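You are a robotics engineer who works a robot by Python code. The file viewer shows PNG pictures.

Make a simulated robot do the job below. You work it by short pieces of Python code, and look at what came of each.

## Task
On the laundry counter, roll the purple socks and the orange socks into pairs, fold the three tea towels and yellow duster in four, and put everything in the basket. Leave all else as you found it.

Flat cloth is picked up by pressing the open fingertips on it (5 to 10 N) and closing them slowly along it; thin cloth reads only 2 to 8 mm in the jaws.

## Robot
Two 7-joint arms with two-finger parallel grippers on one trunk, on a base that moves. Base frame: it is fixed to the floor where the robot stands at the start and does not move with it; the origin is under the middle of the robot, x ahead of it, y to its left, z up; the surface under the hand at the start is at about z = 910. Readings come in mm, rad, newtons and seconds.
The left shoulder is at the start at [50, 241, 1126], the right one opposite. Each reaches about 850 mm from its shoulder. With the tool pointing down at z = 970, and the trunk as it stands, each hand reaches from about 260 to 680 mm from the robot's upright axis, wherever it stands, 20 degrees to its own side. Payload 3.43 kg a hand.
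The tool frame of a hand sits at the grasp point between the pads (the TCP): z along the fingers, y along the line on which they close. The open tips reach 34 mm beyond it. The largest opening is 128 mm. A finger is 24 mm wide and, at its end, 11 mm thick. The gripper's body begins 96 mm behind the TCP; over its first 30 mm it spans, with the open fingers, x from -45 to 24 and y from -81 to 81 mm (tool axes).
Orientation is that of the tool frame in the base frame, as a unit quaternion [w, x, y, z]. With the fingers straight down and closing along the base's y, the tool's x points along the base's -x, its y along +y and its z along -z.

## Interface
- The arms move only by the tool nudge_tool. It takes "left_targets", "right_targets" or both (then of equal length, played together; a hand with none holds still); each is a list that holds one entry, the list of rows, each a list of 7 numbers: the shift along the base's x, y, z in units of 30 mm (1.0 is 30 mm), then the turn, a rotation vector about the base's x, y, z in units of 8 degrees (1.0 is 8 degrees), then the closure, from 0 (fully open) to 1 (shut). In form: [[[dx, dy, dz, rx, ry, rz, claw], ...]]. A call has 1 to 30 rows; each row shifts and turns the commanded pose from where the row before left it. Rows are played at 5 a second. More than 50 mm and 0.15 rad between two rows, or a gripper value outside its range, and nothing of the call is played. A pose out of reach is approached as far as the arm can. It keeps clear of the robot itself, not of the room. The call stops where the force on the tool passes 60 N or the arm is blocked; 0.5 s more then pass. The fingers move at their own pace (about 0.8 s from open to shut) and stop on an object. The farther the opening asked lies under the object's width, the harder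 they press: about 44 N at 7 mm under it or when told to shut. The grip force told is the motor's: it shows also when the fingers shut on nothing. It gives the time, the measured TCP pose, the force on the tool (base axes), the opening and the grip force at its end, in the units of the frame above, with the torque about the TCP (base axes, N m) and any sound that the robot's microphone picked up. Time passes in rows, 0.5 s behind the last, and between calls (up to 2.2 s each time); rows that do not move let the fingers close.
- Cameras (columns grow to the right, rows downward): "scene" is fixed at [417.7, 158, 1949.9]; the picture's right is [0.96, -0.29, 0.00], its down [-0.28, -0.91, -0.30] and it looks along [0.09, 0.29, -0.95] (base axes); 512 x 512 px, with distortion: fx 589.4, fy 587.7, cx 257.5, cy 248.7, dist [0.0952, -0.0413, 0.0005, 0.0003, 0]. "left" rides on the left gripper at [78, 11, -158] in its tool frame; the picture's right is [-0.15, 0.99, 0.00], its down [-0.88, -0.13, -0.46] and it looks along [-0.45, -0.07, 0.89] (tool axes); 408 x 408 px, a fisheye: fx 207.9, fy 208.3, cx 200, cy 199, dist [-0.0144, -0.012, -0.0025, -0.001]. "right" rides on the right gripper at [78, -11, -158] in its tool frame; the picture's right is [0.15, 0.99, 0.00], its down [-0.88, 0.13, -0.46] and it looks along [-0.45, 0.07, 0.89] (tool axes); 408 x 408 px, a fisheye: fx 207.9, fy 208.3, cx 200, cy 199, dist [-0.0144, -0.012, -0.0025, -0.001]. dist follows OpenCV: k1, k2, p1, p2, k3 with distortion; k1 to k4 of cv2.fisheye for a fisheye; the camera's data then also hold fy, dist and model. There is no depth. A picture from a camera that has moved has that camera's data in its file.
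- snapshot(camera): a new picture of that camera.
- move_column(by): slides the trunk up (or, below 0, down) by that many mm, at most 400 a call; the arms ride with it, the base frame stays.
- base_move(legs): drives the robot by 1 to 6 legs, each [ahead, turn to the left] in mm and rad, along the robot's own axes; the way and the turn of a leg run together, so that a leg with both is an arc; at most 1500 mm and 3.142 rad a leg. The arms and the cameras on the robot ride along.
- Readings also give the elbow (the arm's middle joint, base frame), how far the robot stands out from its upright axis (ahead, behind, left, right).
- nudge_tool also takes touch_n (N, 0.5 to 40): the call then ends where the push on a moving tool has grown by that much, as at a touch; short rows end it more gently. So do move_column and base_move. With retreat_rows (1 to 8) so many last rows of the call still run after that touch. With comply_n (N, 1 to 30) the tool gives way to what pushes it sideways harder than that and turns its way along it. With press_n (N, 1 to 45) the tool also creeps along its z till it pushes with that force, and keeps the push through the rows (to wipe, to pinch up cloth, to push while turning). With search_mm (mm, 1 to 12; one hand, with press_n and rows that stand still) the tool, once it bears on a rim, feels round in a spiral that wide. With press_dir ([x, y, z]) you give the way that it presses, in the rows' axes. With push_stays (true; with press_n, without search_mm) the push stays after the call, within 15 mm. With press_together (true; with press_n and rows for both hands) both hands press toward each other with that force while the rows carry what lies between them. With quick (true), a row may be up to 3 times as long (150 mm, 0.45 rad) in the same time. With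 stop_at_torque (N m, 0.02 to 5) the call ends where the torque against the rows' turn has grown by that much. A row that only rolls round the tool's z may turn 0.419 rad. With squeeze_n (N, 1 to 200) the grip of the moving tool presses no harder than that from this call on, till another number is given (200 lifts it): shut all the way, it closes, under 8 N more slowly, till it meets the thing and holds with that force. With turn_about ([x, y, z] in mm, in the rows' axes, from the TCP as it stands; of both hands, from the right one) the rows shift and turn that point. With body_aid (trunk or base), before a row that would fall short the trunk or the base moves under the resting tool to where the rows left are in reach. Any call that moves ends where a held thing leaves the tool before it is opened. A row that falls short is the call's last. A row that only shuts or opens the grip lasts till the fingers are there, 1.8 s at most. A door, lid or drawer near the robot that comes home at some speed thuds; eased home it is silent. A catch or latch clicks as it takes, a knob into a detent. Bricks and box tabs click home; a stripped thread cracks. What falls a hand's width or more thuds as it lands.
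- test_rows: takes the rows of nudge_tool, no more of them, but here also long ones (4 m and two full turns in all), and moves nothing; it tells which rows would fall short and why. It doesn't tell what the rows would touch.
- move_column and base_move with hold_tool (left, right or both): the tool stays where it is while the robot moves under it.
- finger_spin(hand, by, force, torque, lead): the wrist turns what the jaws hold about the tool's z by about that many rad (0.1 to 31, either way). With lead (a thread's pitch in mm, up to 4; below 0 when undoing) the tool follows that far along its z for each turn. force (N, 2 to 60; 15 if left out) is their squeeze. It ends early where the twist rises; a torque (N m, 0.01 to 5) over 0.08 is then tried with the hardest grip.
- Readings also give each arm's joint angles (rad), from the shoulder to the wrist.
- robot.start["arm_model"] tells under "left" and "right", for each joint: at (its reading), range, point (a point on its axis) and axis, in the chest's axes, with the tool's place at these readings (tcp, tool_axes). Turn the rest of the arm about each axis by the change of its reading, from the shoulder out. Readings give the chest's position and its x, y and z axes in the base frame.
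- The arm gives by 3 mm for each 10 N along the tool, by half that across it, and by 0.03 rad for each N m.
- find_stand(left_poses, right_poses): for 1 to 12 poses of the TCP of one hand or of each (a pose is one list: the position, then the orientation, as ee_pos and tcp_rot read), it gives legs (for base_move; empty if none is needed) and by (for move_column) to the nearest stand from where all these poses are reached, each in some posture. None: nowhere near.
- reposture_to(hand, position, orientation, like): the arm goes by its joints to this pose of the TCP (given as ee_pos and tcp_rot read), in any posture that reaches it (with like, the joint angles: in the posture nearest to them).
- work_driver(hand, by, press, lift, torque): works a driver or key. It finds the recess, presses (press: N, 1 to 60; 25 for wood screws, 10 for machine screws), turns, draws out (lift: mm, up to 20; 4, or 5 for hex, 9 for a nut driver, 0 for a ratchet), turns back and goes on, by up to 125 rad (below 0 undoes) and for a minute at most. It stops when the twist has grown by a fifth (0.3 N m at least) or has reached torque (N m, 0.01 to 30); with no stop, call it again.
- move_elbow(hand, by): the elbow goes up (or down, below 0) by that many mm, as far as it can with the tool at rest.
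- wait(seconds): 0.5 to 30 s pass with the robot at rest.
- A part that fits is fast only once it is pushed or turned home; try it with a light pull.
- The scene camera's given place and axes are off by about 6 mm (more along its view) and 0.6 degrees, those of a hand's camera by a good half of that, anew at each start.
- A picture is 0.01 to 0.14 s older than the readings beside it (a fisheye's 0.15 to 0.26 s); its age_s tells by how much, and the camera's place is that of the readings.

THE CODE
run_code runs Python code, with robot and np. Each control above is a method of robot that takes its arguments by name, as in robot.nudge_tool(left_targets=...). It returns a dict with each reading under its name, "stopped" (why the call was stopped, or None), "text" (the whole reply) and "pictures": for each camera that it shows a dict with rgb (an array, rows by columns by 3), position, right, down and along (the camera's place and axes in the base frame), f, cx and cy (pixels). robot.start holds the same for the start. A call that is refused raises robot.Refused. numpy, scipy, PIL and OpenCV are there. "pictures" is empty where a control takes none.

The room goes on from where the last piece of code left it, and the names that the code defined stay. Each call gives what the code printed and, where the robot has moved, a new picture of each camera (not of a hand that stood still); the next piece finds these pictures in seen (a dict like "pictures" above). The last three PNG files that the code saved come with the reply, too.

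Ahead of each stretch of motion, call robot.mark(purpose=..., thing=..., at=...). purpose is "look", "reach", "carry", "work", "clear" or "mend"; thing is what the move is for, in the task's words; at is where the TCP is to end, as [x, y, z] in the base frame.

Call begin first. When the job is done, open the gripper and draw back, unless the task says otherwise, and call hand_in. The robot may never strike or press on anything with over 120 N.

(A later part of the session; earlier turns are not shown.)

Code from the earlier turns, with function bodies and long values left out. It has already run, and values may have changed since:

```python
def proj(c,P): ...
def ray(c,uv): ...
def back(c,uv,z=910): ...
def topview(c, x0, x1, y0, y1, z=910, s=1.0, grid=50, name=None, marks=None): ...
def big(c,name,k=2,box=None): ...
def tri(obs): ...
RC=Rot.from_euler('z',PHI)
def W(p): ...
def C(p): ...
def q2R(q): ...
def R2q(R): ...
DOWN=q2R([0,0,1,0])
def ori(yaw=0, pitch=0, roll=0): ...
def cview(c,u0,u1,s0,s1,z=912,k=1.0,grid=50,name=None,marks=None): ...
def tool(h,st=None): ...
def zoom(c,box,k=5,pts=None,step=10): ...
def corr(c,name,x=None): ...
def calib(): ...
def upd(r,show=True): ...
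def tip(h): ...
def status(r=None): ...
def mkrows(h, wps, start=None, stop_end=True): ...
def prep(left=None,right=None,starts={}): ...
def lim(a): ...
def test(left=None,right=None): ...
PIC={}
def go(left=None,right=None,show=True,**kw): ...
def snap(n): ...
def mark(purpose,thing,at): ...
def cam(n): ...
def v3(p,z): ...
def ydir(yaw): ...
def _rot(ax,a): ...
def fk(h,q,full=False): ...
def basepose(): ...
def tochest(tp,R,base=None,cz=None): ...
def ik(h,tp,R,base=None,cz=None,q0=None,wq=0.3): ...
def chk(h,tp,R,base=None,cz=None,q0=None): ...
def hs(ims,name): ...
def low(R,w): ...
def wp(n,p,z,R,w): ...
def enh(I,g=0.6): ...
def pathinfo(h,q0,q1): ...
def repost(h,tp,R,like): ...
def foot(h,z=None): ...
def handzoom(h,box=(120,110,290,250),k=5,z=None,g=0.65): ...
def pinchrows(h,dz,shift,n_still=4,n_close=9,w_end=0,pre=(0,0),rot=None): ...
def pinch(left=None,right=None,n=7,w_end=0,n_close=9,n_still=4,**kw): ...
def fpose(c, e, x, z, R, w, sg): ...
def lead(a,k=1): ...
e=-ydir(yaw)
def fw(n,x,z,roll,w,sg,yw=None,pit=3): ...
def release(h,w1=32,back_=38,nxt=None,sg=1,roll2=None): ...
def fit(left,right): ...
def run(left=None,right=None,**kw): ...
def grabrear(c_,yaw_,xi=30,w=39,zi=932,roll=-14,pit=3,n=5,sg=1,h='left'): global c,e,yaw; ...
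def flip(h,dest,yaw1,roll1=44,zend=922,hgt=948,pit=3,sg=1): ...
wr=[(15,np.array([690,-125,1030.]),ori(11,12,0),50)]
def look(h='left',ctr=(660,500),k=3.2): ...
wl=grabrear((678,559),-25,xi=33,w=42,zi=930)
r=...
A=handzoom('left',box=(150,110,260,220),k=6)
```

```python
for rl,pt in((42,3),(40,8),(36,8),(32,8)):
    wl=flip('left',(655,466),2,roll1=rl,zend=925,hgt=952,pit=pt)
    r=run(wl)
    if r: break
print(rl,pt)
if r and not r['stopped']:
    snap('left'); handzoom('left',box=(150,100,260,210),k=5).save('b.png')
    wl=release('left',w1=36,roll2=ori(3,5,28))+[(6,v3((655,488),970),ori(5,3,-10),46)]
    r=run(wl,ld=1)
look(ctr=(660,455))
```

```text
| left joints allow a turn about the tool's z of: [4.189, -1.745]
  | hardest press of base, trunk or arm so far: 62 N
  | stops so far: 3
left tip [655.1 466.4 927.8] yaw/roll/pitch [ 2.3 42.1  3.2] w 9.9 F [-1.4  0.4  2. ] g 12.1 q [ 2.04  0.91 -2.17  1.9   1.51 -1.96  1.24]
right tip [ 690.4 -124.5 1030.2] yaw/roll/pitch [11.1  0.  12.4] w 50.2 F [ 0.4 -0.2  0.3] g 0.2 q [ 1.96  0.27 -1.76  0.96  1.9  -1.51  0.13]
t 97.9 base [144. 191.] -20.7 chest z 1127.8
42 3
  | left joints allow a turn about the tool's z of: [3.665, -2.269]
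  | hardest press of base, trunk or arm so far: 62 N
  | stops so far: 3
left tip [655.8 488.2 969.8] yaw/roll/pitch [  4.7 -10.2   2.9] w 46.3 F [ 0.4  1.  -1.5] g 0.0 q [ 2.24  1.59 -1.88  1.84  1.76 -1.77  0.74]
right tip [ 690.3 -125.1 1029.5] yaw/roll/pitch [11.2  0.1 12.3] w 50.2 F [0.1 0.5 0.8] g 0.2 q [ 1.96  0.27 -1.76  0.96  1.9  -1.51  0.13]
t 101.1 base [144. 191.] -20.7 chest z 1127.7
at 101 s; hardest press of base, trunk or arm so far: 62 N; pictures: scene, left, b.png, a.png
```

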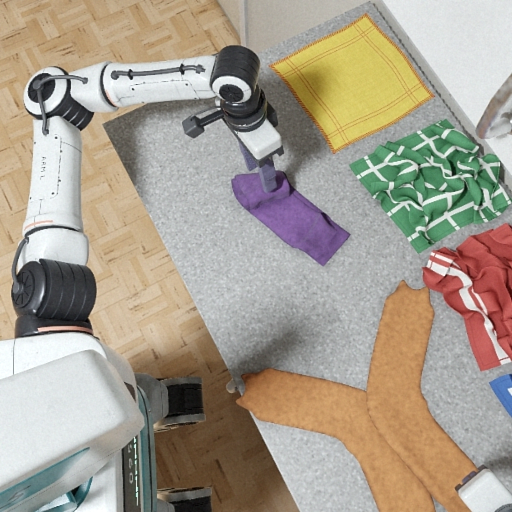

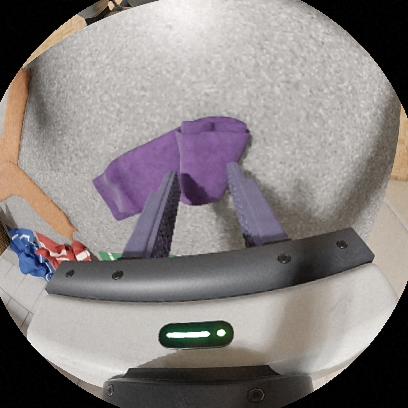

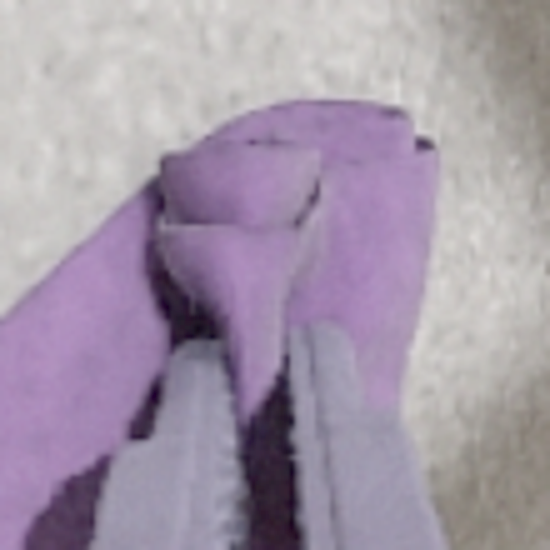

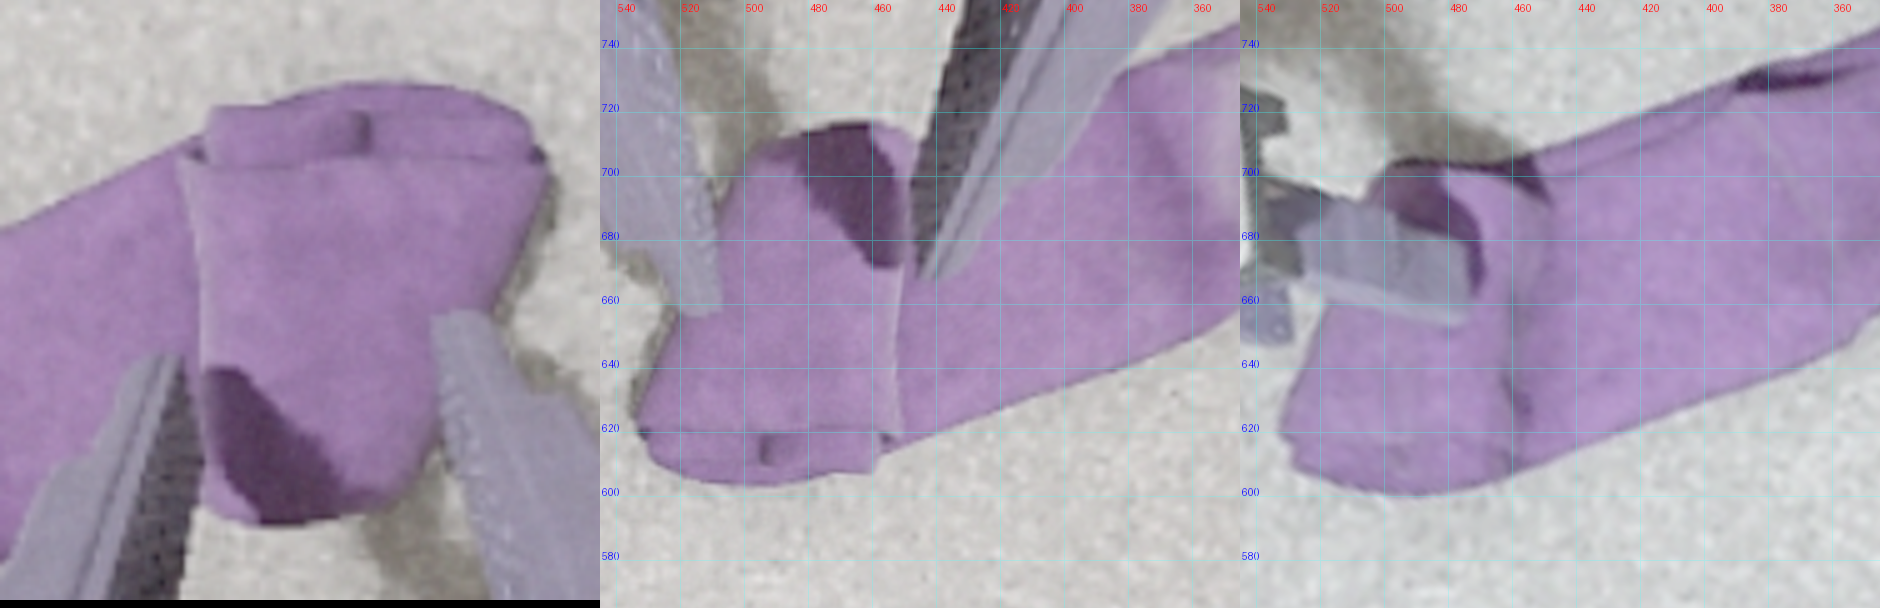

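```python
wl=grabrear((658,519),-8,xi=39,w=50,zi=933,roll=-13)
r=run(wl,show=False)
if r and not r['stopped']:
    r=pinch(left=(-7,16*e),n=5,n_close=7,n_still=3)
snap('left'); A=handzoom('left',box=(150,110,260,220),k=6); A.save('a.png')
```

```text
| left joints allow a turn about the tool's z of: [3.316, -2.443]
  | hardest press of base, trunk or arm so far: 62 N
  | stops so far: 3
left tip [652.7 487.6 922.3] yaw/roll/pitch [ -7.5 -13.2   2.8] w 17.7 F [0.3 0.1 6. ] g 4.2 q [ 2.14  1.64 -1.93  1.82  1.78 -1.64  0.45]
right tip [ 689.8 -125.2 1029.7] yaw/roll/pitch [11.2  0.1 12.4] w 50.2 F [ 0.2 -0.1  0.8] g 0.1 q [ 1.96  0.27 -1.76  0.96  1.9  -1.51  0.13]
t 106.3 base [144. 191.] -20.7 chest z 1127.8
at 106 s; hardest press of base, trunk or arm so far: 62 N; pictures: scene, left, a.png
```

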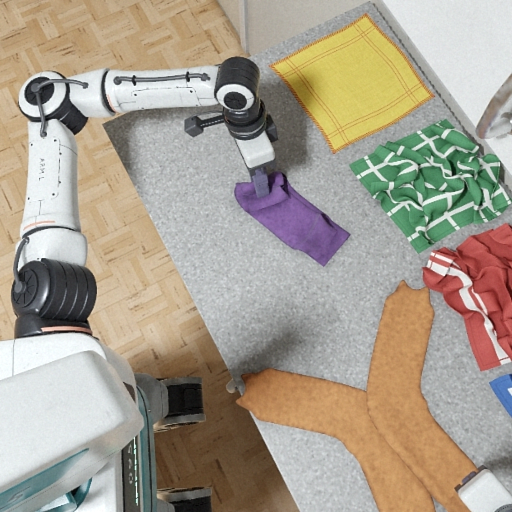

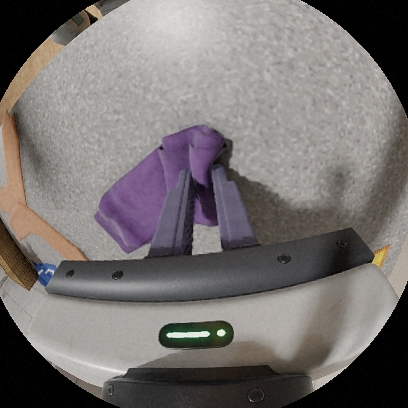

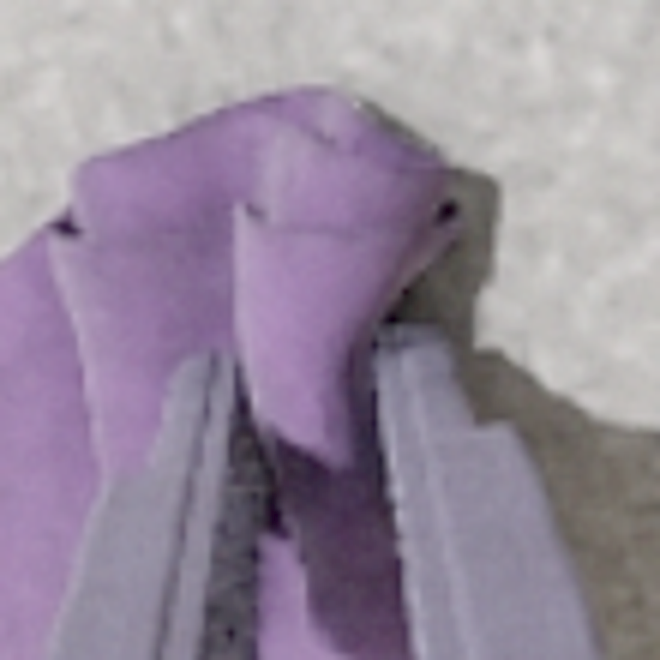

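```python
for rl,pt in((42,3),(40,8),(36,8),(32,8)):
    wl=flip('left',(674,410),16,roll1=rl,zend=928,hgt=958,pit=pt)
    r=run(wl)
    if r: break
print(rl,pt)
if r and not r['stopped']:
    snap('left'); handzoom('left',box=(150,100,260,210),k=5).save('b.png')
    wl=release('left',w1=38,roll2=ori(17,5,28))+[(6,v3((668,432),975),ori(17,3,-10),50)]
    r=run(wl,ld=1)
look(ctr=(680,400))
```

```text
| left joints allow a turn about the tool's z of: [4.363, -1.745]
  | hardest press of base, trunk or arm so far: 62 N
  | stops so far: 3
left tip [673.7 410.8 931.2] yaw/roll/pitch [15.7 42.7  2.7] w 10.9 F [-0.4  0.8  1.1] g 8.6 q [ 1.99  0.65 -2.2   1.54  1.73 -1.96  1.34]
right tip [ 690.1 -124.8 1029.6] yaw/roll/pitch [11.1  0.  12.4] w 50.2 F [0.3 0.5 0. ] g 0.0 q [ 1.96  0.27 -1.76  0.96  1.9  -1.51  0.13]
t 109.7 base [144. 191.] -20.7 chest z 1127.8
42 3
  | left joints allow a turn about the tool's z of: [4.014, -1.745]
  | hardest press of base, trunk or arm so far: 62 N
  | stops so far: 3
left tip [667.9 431.9 975. ] yaw/roll/pitch [ 16.6 -10.2   3.3] w 48.6 F [ 0.4  0.2 -0.8] g 0.0 q [ 2.25  1.46 -1.93  1.9   1.77 -1.66  1.11]
right tip [ 690.1 -125.  1029.5] yaw/roll/pitch [11.2  0.1 12.3] w 50.2 F [0.1 0.3 0.1] g 0.0 q [ 1.96  0.27 -1.76  0.96  1.9  -1.51  0.13]
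t 113.3 base [144. 191.] -20.7 chest z 1127.8
at 113 s; hardest press of base, trunk or arm so far: 62 N; pictures: scene, left, b.png, a.png
```

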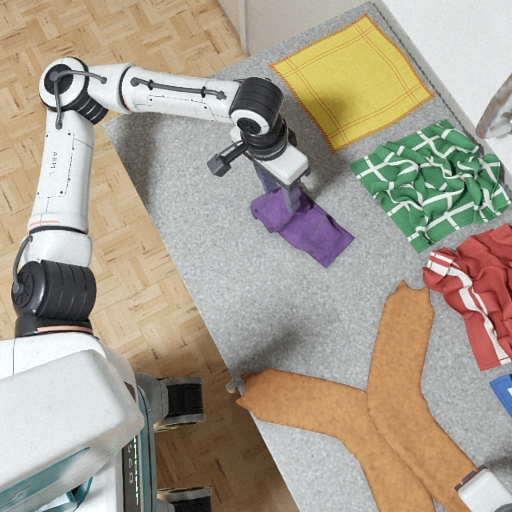

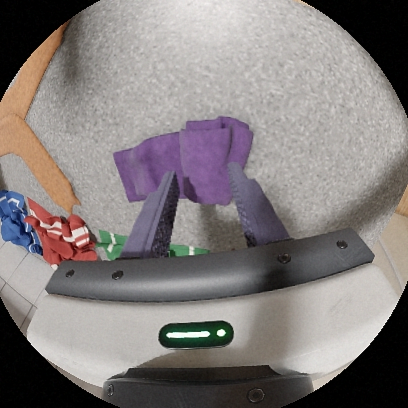

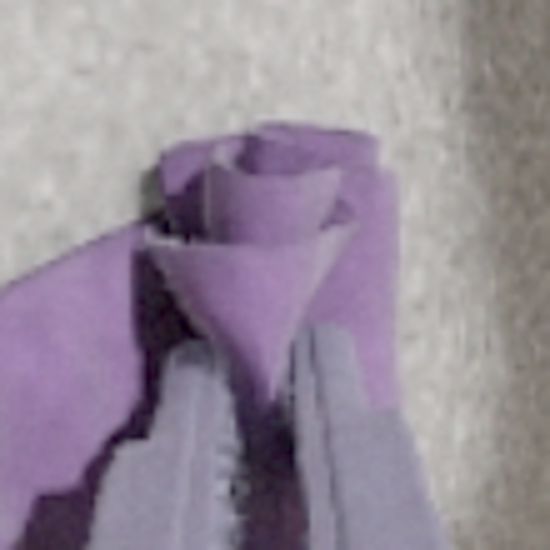

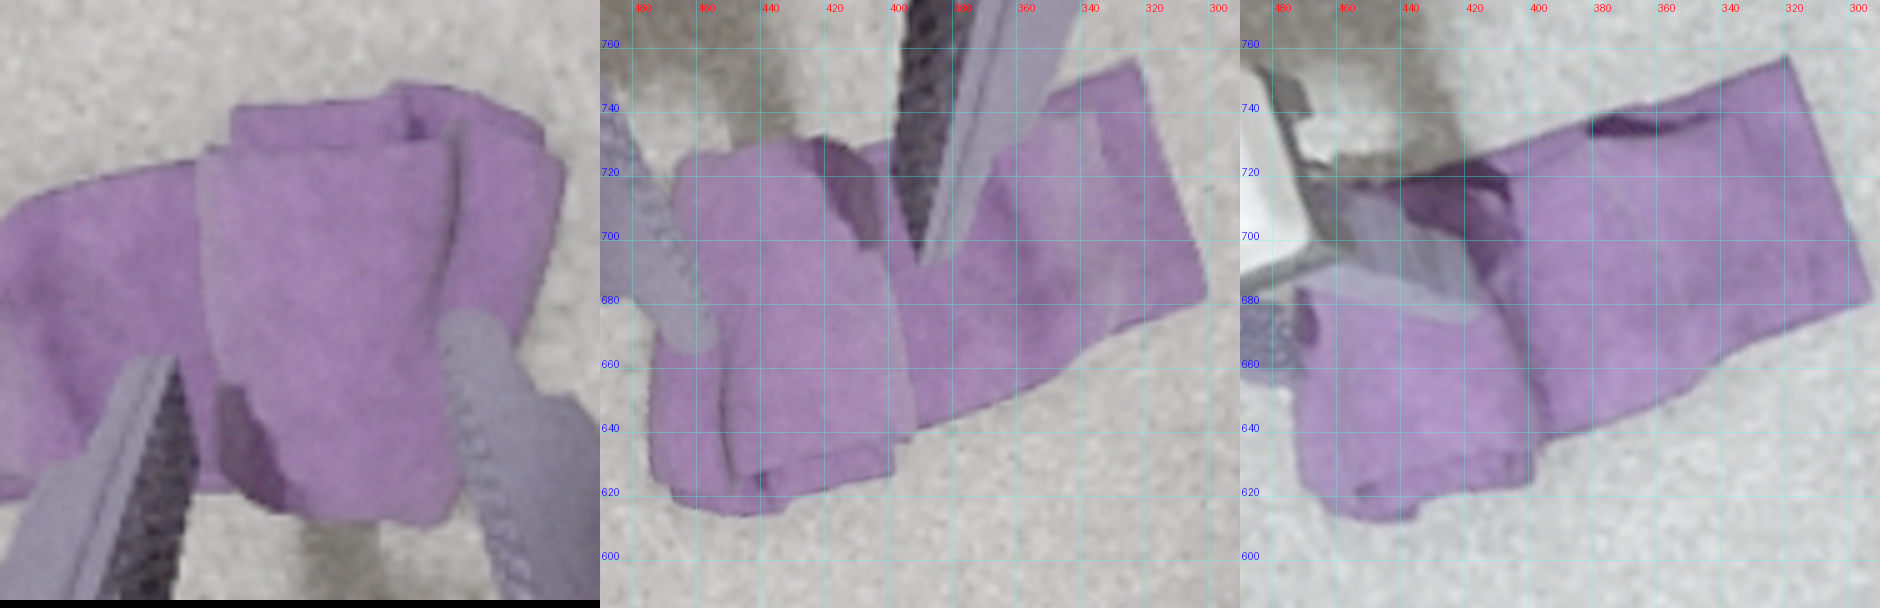

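```python
wl=grabrear((667,471),9,xi=46,w=57,zi=935,roll=-13)
r=run(wl,show=False)
if r and not r['stopped']:
    r=pinch(left=(-7,19*e),n=5,n_close=7,n_still=3)
snap('left'); A=handzoom('left',box=(150,110,260,220),k=6); A.save('a.png')
```

```text
| left joints allow a turn about the tool's z of: [3.84, -2.094]
  | hardest press of base, trunk or arm so far: 62 N
  | stops so far: 3
left tip [674.1 432.7 921.8] yaw/roll/pitch [  9.2 -13.5   3. ] w 21.6 F [-0.3  0.9  8.4] g 8.6 q [ 2.13  1.52 -1.96  1.89  1.75 -1.5   0.9 ]
right tip [ 689.7 -125.1 1029.7] yaw/roll/pitch [11.2  0.1 12.4] w 50.2 F [0.1 0.4 0.1] g 0.1 q [ 1.96  0.27 -1.76  0.96  1.9  -1.51  0.13]
t 119.4 base [144. 191.] -20.7 chest z 1127.8
at 119 s; hardest press of base, trunk or arm so far: 62 N; pictures: scene, left, a.png
```

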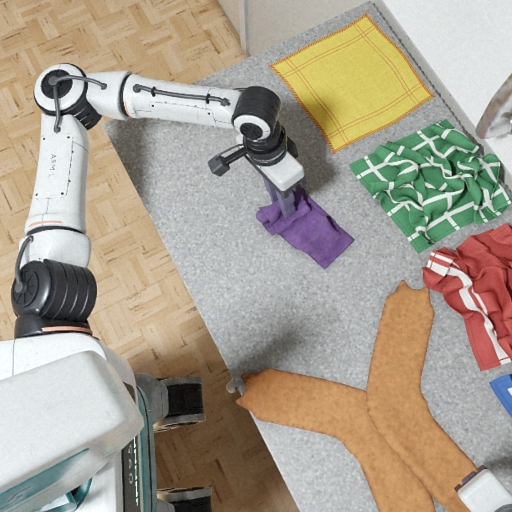

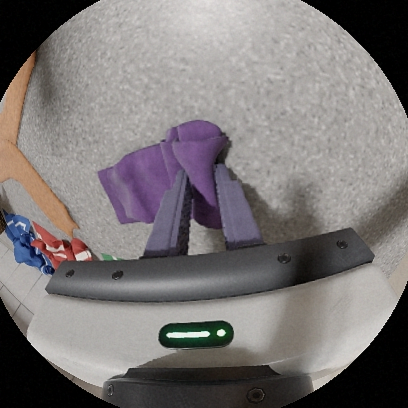

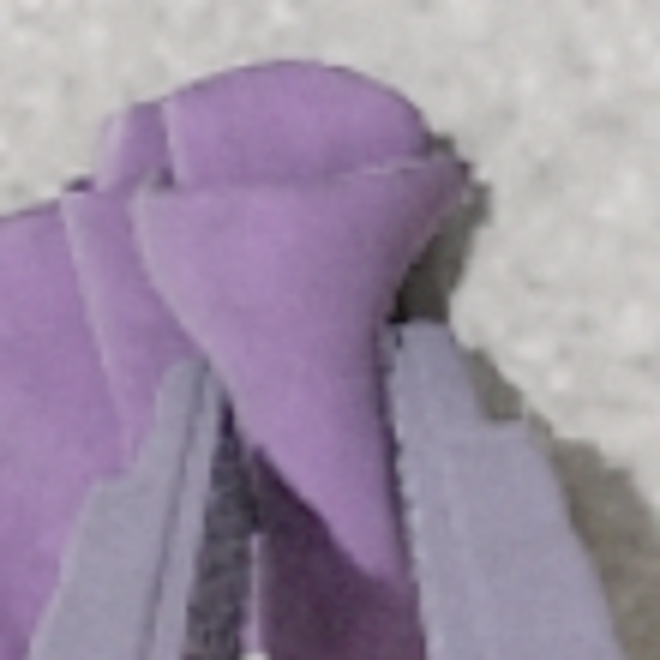

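```python
for rl,pt in((42,3),(40,8),(36,8),(32,8)):
    wl=flip('left',(703,347),20,roll1=rl,zend=929,hgt=958,pit=pt)
    r=run(wl)
    if r: break
print(rl,pt)
if r and not r['stopped']:
    snap('left'); handzoom('left',box=(150,100,260,210),k=5).save('b.png')
    mark('clear','purple socks',[705,330,990])
    wl=release('left',w1=40,roll2=ori(19,5,30))+[(5,v3((705,320),995),ori(12,6,5),50)]
    r=run(wl,ld=1)
look(ctr=(700,360))
```

```text
| left joints allow a turn about the tool's z of: [4.189, -1.745]
  | hardest press of base, trunk or arm so far: 62 N
  | stops so far: 3
left tip [701.4 348.5 931.3] yaw/roll/pitch [20.  42.4  3. ] w 19.0 F [-1.3  1.7  2.4] g 8.5 q [ 1.87  0.44 -2.11  1.21  1.75 -2.02  1.31]
right tip [ 690.  -124.7 1029.7] yaw/roll/pitch [11.1  0.  12.4] w 50.2 F [ 0.3  0.  -0.6] g 0.0 q [ 1.96  0.27 -1.76  0.96  1.9  -1.51  0.13]
t 122.1 base [144. 191.] -20.7 chest z 1127.6
42 3
  | left joints allow a turn about the tool's z of: [4.189, -1.745]
  | hardest press of base, trunk or arm so far: 62 N
  | stops so far: 3
left tip [705.4 319.9 995.2] yaw/roll/pitch [11.9  4.8  6.1] w 49.9 F [ 0.8  0.6 -0.2] g 0.3 q [ 2.14  0.89 -1.92  1.66  1.8  -1.69  1.28]
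right tip [ 690.1 -124.8 1029.6] yaw/roll/pitch [11.2  0.1 12.3] w 50.2 F [-0.1  0.  -1.1] g 0.0 q [ 1.96  0.27 -1.76  0.96  1.9  -1.51  0.13]
t 125.1 base [144. 191.] -20.7 chest z 1127.9
at 125 s; hardest press of base, trunk or arm so far: 62 N; pictures: scene, left, b.png, a.png
```

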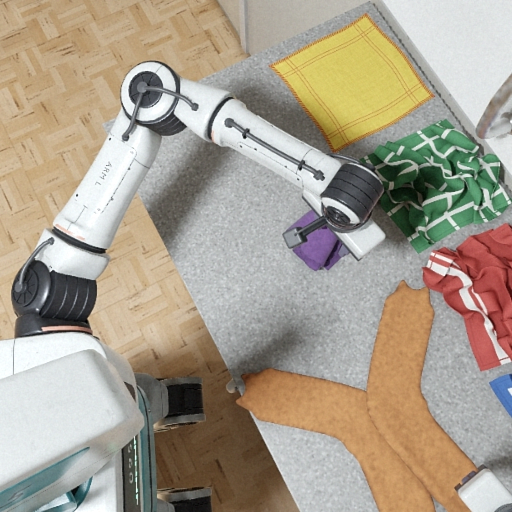

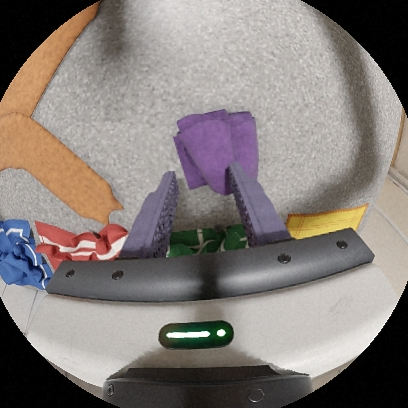

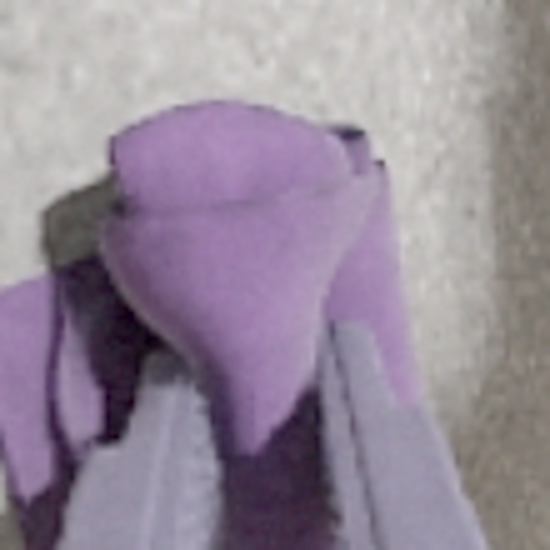

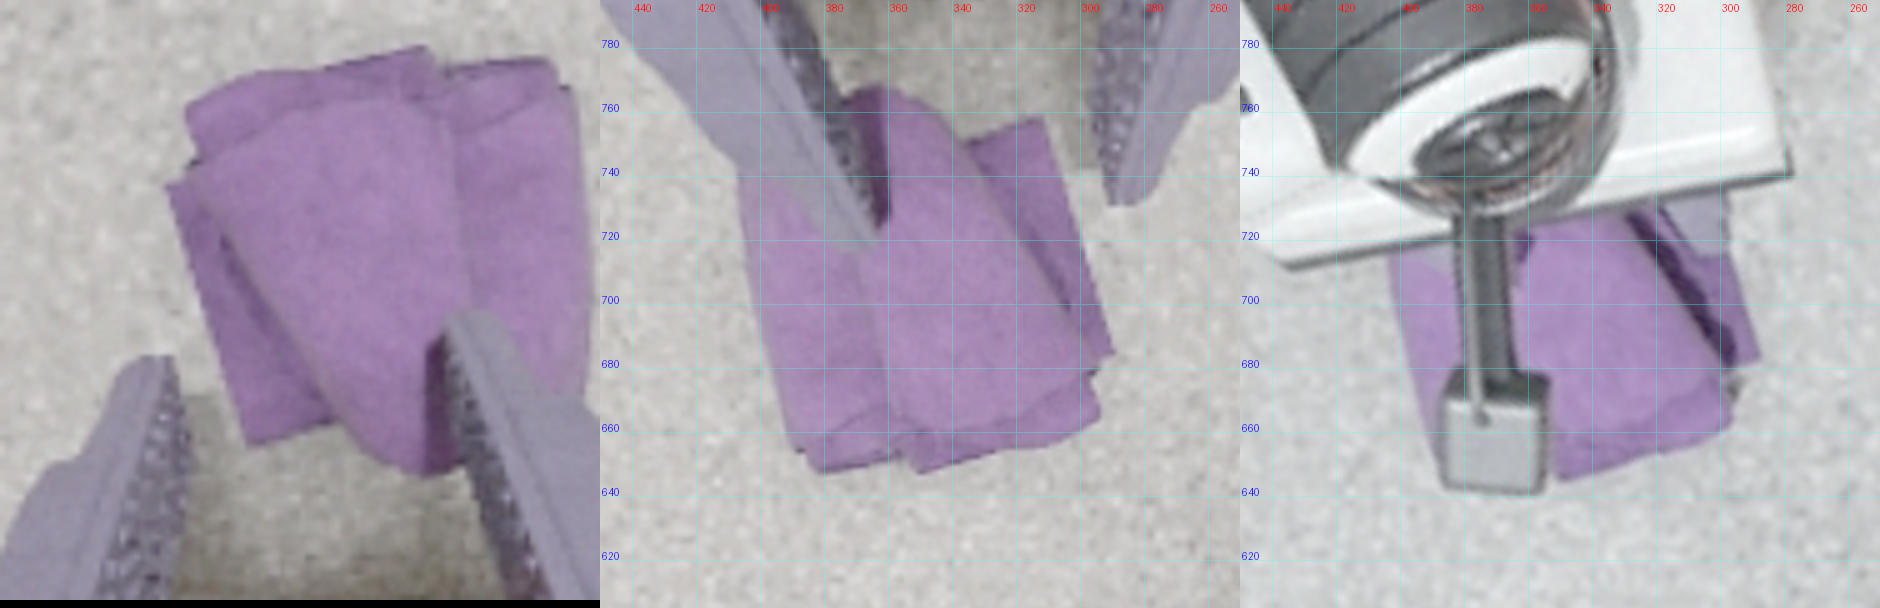

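```python
snap('right'); snap('scene')
A=cview(cam('scene'),420,880,-220,250,z=912,k=1.6); B=cview(cam('right'),420,880,-220,250,z=912,k=1.6)
hs([A,B],'a.png')
cview(cam('right'),440,1100,-640,60,z=912,k=1.3,name='b.png')
```

```text
at 125 s; hardest press of base, trunk or arm so far: 62 N; pictures: a.png, b.png
```

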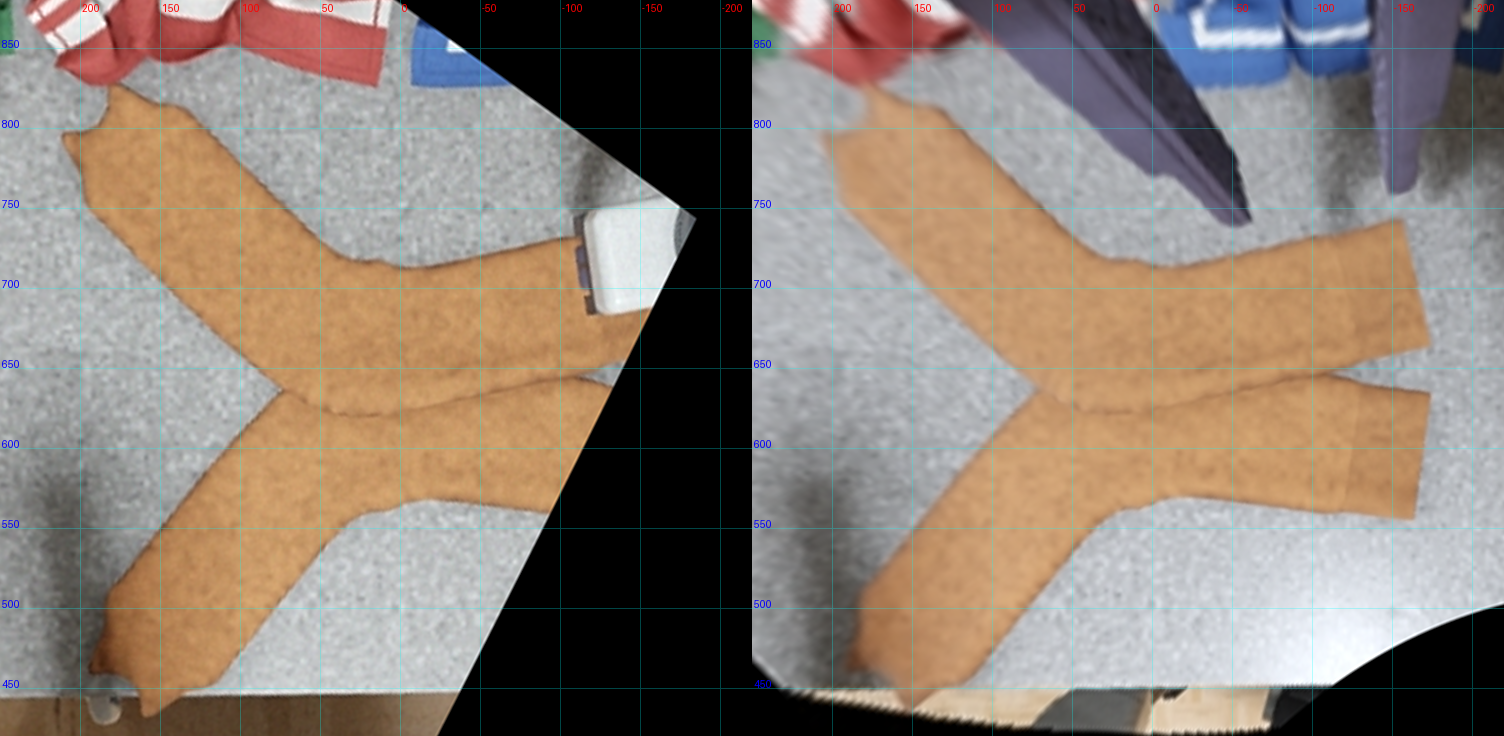

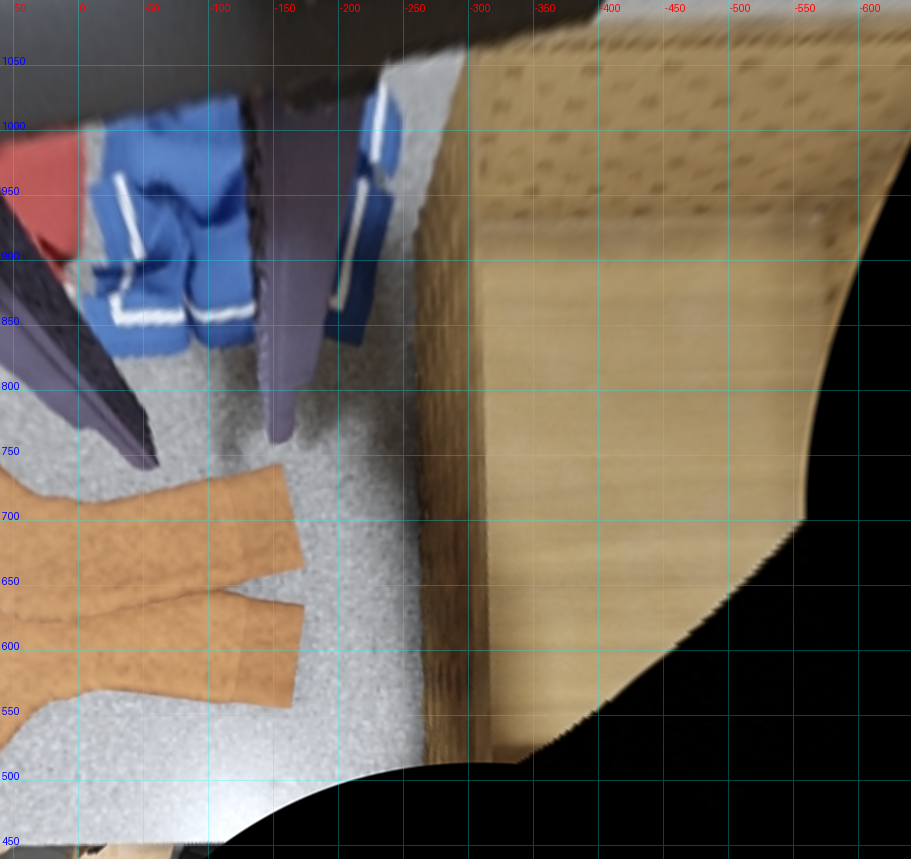

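```python
Lp=np.array([803,186.])-31*ydir(-43); Rp=np.array([703,-166.])+31*ydir(12)
Lt=np.array([456,170.])+50*ydir(-129.5); Rt=np.array([595,-168.])-50*ydir(173.7)
print(Lp,Rp,Lt,Rt)
ql=chk('left',v3(Lp,915),ori(-43,16)); qr=chk('right',v3(Rp,915),ori(12,17))
ql=chk('left',[690,125,1050],ori(-85,5,5),q0=ql); qr=chk('right',[660,-100,1050],ori(90,0,-8),q0=qr)
ql=chk('left',v3(Lt,915),ori(-129.5,0),q0=ql); qr=chk('right',v3(Rt,915),ori(173.7,0),q0=qr)
mark('reach','orange socks',v3(Lp,912))
wl=[(6,v3(Lp+[-20,25],985),ori(-25,14,2),48),wp(5,Lp,919,ori(-43,16),46)]
wr=[(6,v3(Rp+[-3,3],975),ori(12,15),48),wp(5,Rp,919,ori(12,17),46)]
r=run(wl,wr)
snap('left');snap('right'); hs([handzoom('left',k=4,z=912),handzoom('right',k=4,z=912)],'a.png')
```

```text
[781.85805084 163.32803525] [ 696.55473758 -135.67742438] [494.58122917 138.19608899] [ 600.48671555 -118.30195223]
left [782. 163. 915.] base None q [ 1.83  0.65 -1.84  1.42  1.7  -1.24  0.36] err 0.0
right [ 697. -136.  915.] base None q [ 1.8   0.41 -1.83  1.21  1.77 -1.21  0.21] err 0.0
left [ 690  125 1050] base None q [ 2.04  0.46 -1.68  1.36  1.89 -1.65 -0.23] err 0.0
right [ 660 -100 1050] base None q [ 1.98  0.24 -1.67  1.02  1.86 -1.65 -1.15] err 0.0
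left [495. 138. 915.] base None q [ 1.88  0.5  -1.69  2.08  1.82 -1.47 -0.35] err 0.0
right [ 600. -118.  915.] base None q [ 1.77  0.43 -1.7   1.34  1.76 -1.57 -2.49] err 0.0
  | left joints allow a turn about the tool's z of: [3.316, -2.618]
  | right joints allow a turn about the tool's z of: [2.793, -3.142]
  | hardest press of base, trunk or arm so far: 62 N
  | stops so far: 3
left tip [781.8 163.3 921.8] yaw/roll/pitch [-42.8  -0.1  15.8] w 46.8 F [0.1 0.7 0.7] g 0.0 q [ 1.84  0.65 -1.82  1.41  1.7  -1.26  0.36]
right tip [ 696.7 -135.8  922.2] yaw/roll/pitch [11.6  0.  16.4] w 47.3 F [-0.9 -0.7  0.7] g 0.1 q [ 1.81  0.39 -1.82  1.19  1.78 -1.23  0.21]
t 127.9 base [144. 191.] -20.7 chest z 1127.4
at 128 s; hardest press of base, trunk or arm so far: 62 N; pictures: scene, right, left, a.png
```

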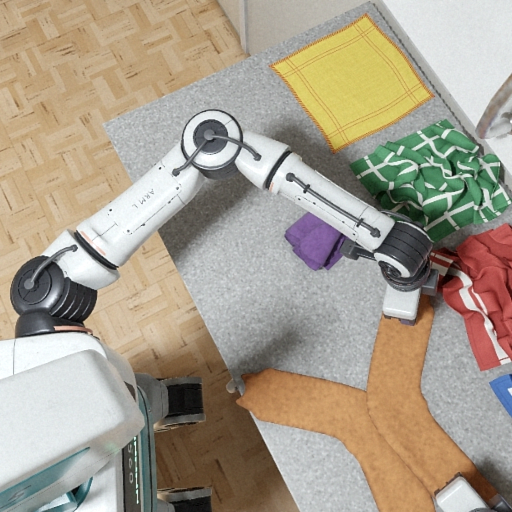

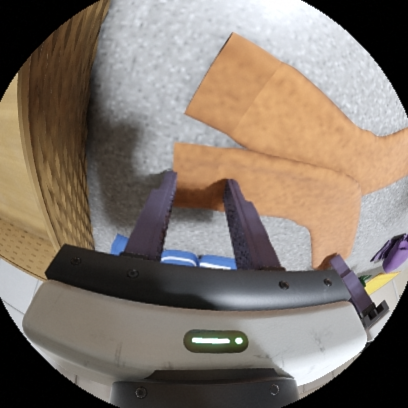

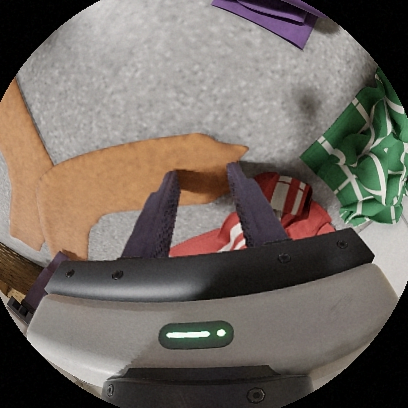

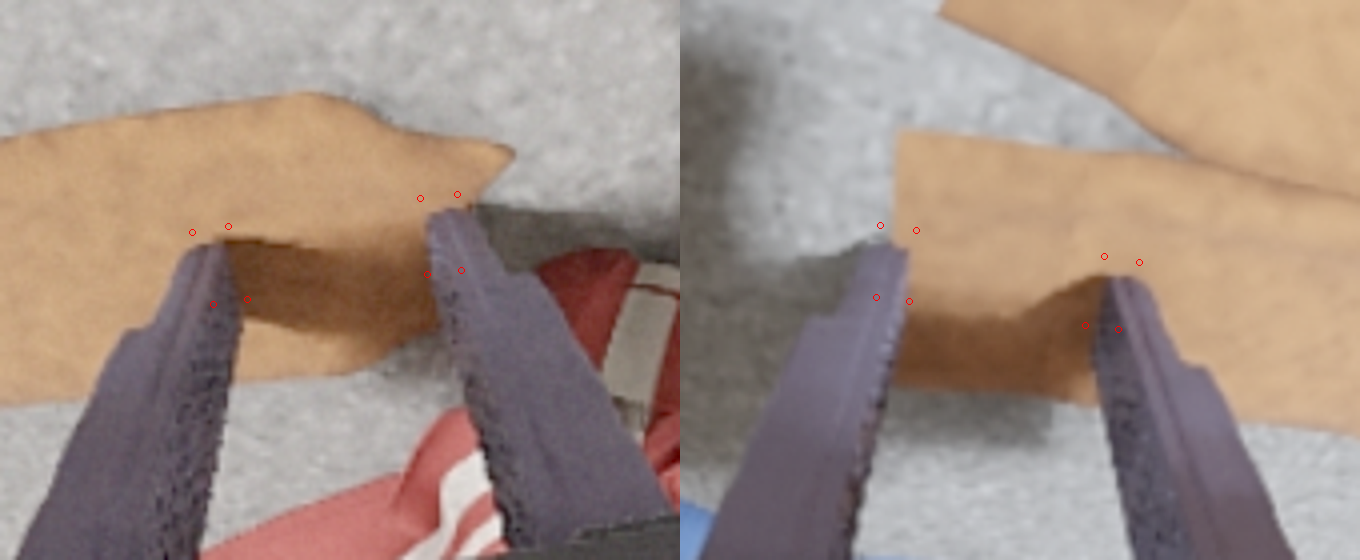

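```python
r=pinch(left=(-5,-21*ydir(-43)),right=(-5,21*ydir(12),2*ydir(12)),n=7,n_close=8,n_still=3,squeeze_n=12)
snap('left');snap('right'); hs([handzoom('left',k=4),handzoom('right',k=4)],'a.png')
```

```text
| left joints allow a turn about the tool's z of: [3.316, -2.618]
  | right joints allow a turn about the tool's z of: [2.793, -3.142]
  | hardest press of base, trunk or arm so far: 62 N
  | stops so far: 3
left tip [767.7 147.7 915.3] yaw/roll/pitch [-42.6  -0.   15.9] w 3.1 F [-0.2  1.   7. ] g 23.4 q [ 1.82  0.63 -1.81  1.44  1.67 -1.26  0.42]
right tip [ 692.2 -113.4  915.4] yaw/roll/pitch [11.6 -0.2 17.2] w 10.4 F [ 0.6 -1.3  8.5] g 1.2 q [ 1.81  0.39 -1.82  1.26  1.74 -1.21  0.29]
t 131.6 base [144. 191.] -20.7 chest z 1127.4
at 132 s; hardest press of base, trunk or arm so far: 62 N; pictures: scene, right, left, a.png
```

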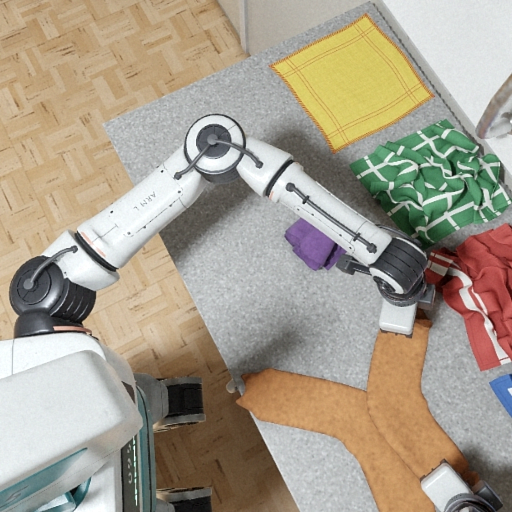

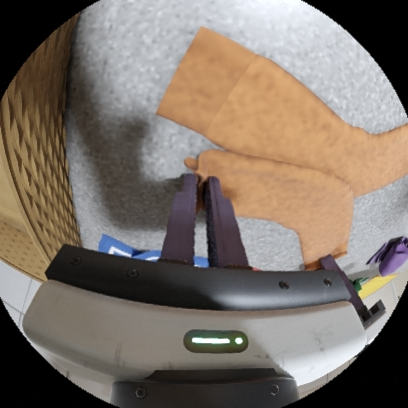

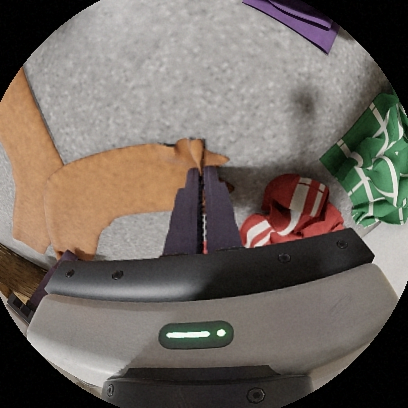

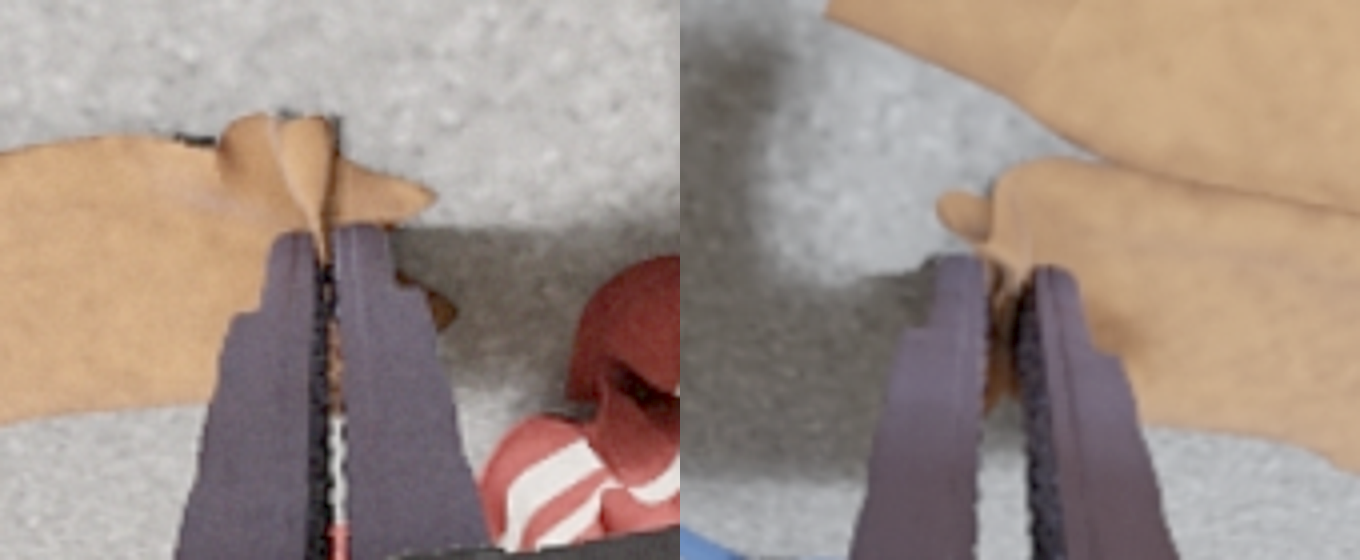

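```python
mark('carry','orange socks',v3(Lt,916))
l,rr=tip('left'),tip('right')
wl=[(3,None,None,0),(4,l+[-12,-8,55],ori(-52,12,0),0),(9,np.array([668,128,1052.]),ori(-87,3,3),0)]
wr=[(3,None,None,0),(4,rr+[-5,8,55],ori(32,10,0),0),(9,np.array([655,-102,1052.]),ori(95,0,-4),0)]
r=run(wl,wr)
snap('left');snap('right');snap('scene'); hs([enh(zoom(PIC['scene'],(300,260,512,512),3,step=20),0.7),handzoom('left',box=(80,90,320,270),k=3)],'a.png')
```

```text
| left joints allow a turn about the tool's z of: [2.793, -3.491]
  | right joints allow a turn about the tool's z of: [4.363, -1.745]
  | hardest press of base, trunk or arm so far: 62 N
  | stops so far: 3
left tip [ 668.   128.7 1048. ] yaw/roll/pitch [-87.2   3.    3.1] w 3.1 F [ 1.4  0.3 -0.4] g 13.6 q [ 2.02  0.47 -1.64  1.4   1.9  -1.71 -0.22]
right tip [ 654.7 -102.6 1046.8] yaw/roll/pitch [95.2 -3.7 -0.4] w 3.6 F [1.2 1.9 0.1] g 14.0 q [ 1.96  0.19 -1.65  0.91  1.85 -1.74 -1.29]
t 136.2 base [144. 191.] -20.7 chest z 1127.9
at 136 s; hardest press of base, trunk or arm so far: 62 N; pictures: scene, right, left, a.png
```

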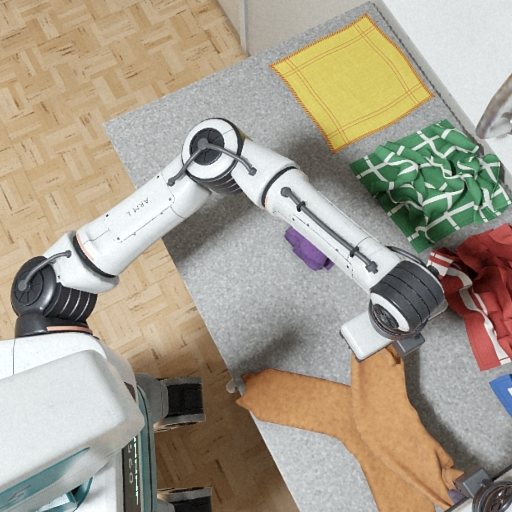

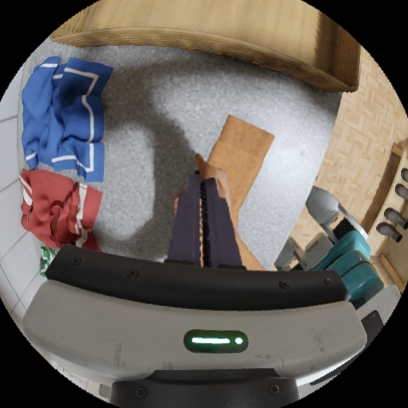

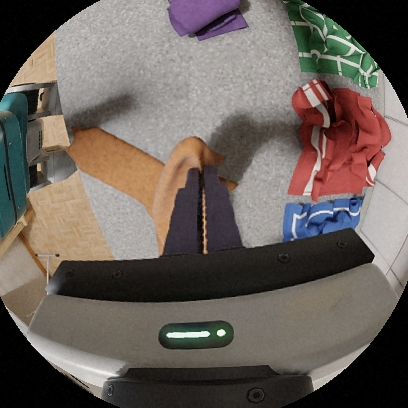

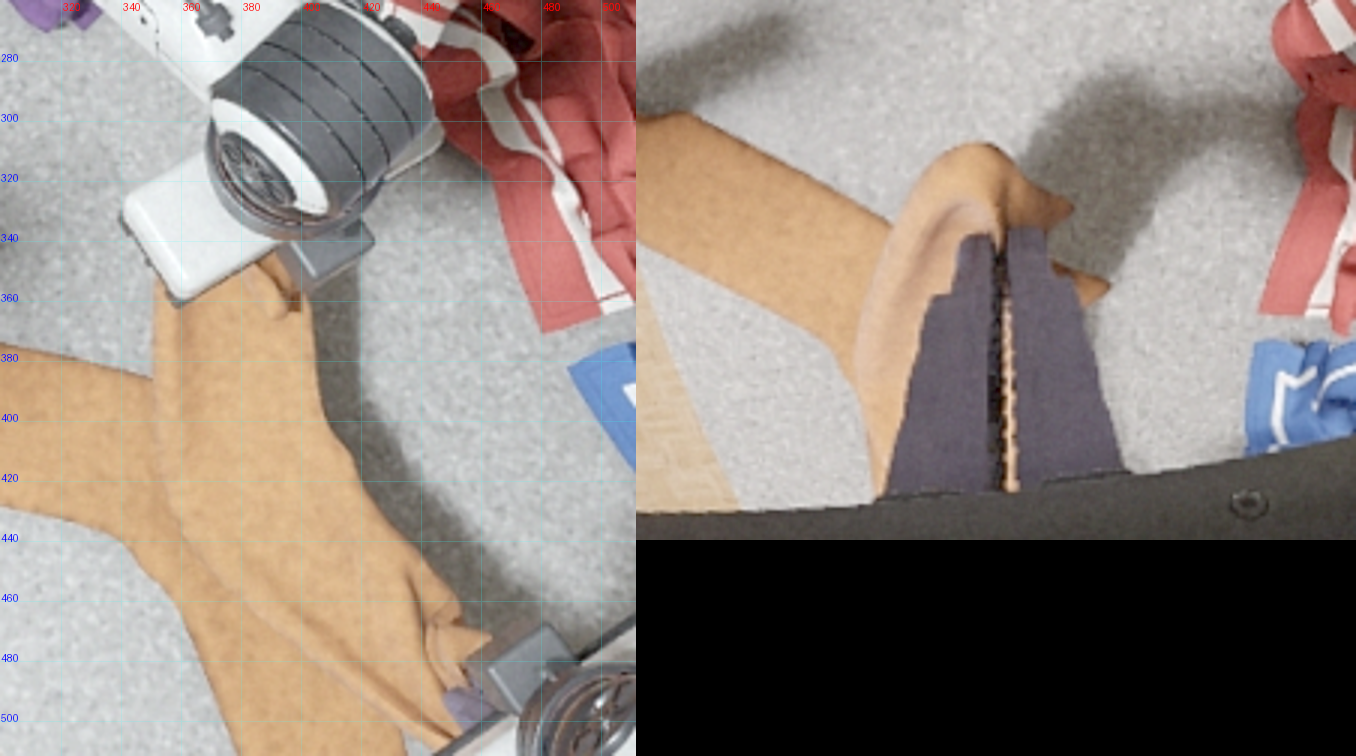

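```python
wl=[(7,np.array([650,148,1045.]),ori(-104,0,3),0)]
wr=[(7,np.array([662,-121,1045.]),ori(128,0,-2),0)]
r=run(wl,wr)
snap('left');snap('right');snap('scene'); hs([enh(zoom(PIC['scene'],(300,260,512,512),3,step=20),0.7),handzoom('left',box=(80,90,320,270),k=3)],'a.png')
```

```text
| left joints allow a turn about the tool's z of: [2.618, -3.84]
  | right joints allow a turn about the tool's z of: [5.061, -1.047]
  | hardest press of base, trunk or arm so far: 62 N
  | stops so far: 3
left tip [ 650.   147.6 1044.1] yaw/roll/pitch [-104.     3.    -0.5] w 3.1 F [-0.2  0.4 -0.6] g 12.8 q [ 2.02  0.51 -1.62  1.49  1.9  -1.75 -0.45]
right tip [ 662.2 -121.2 1044.4] yaw/roll/pitch [128.1  -2.2  -0. ] w 3.6 F [0.2 0.9 0.2] g 14.4 q [ 1.91  0.15 -1.6   0.74  1.8  -1.8  -1.98]
t 138.2 base [144. 191.] -20.7 chest z 1128.0
at 139 s; hardest press of base, trunk or arm so far: 62 N; pictures: scene, right, left, a.png
```

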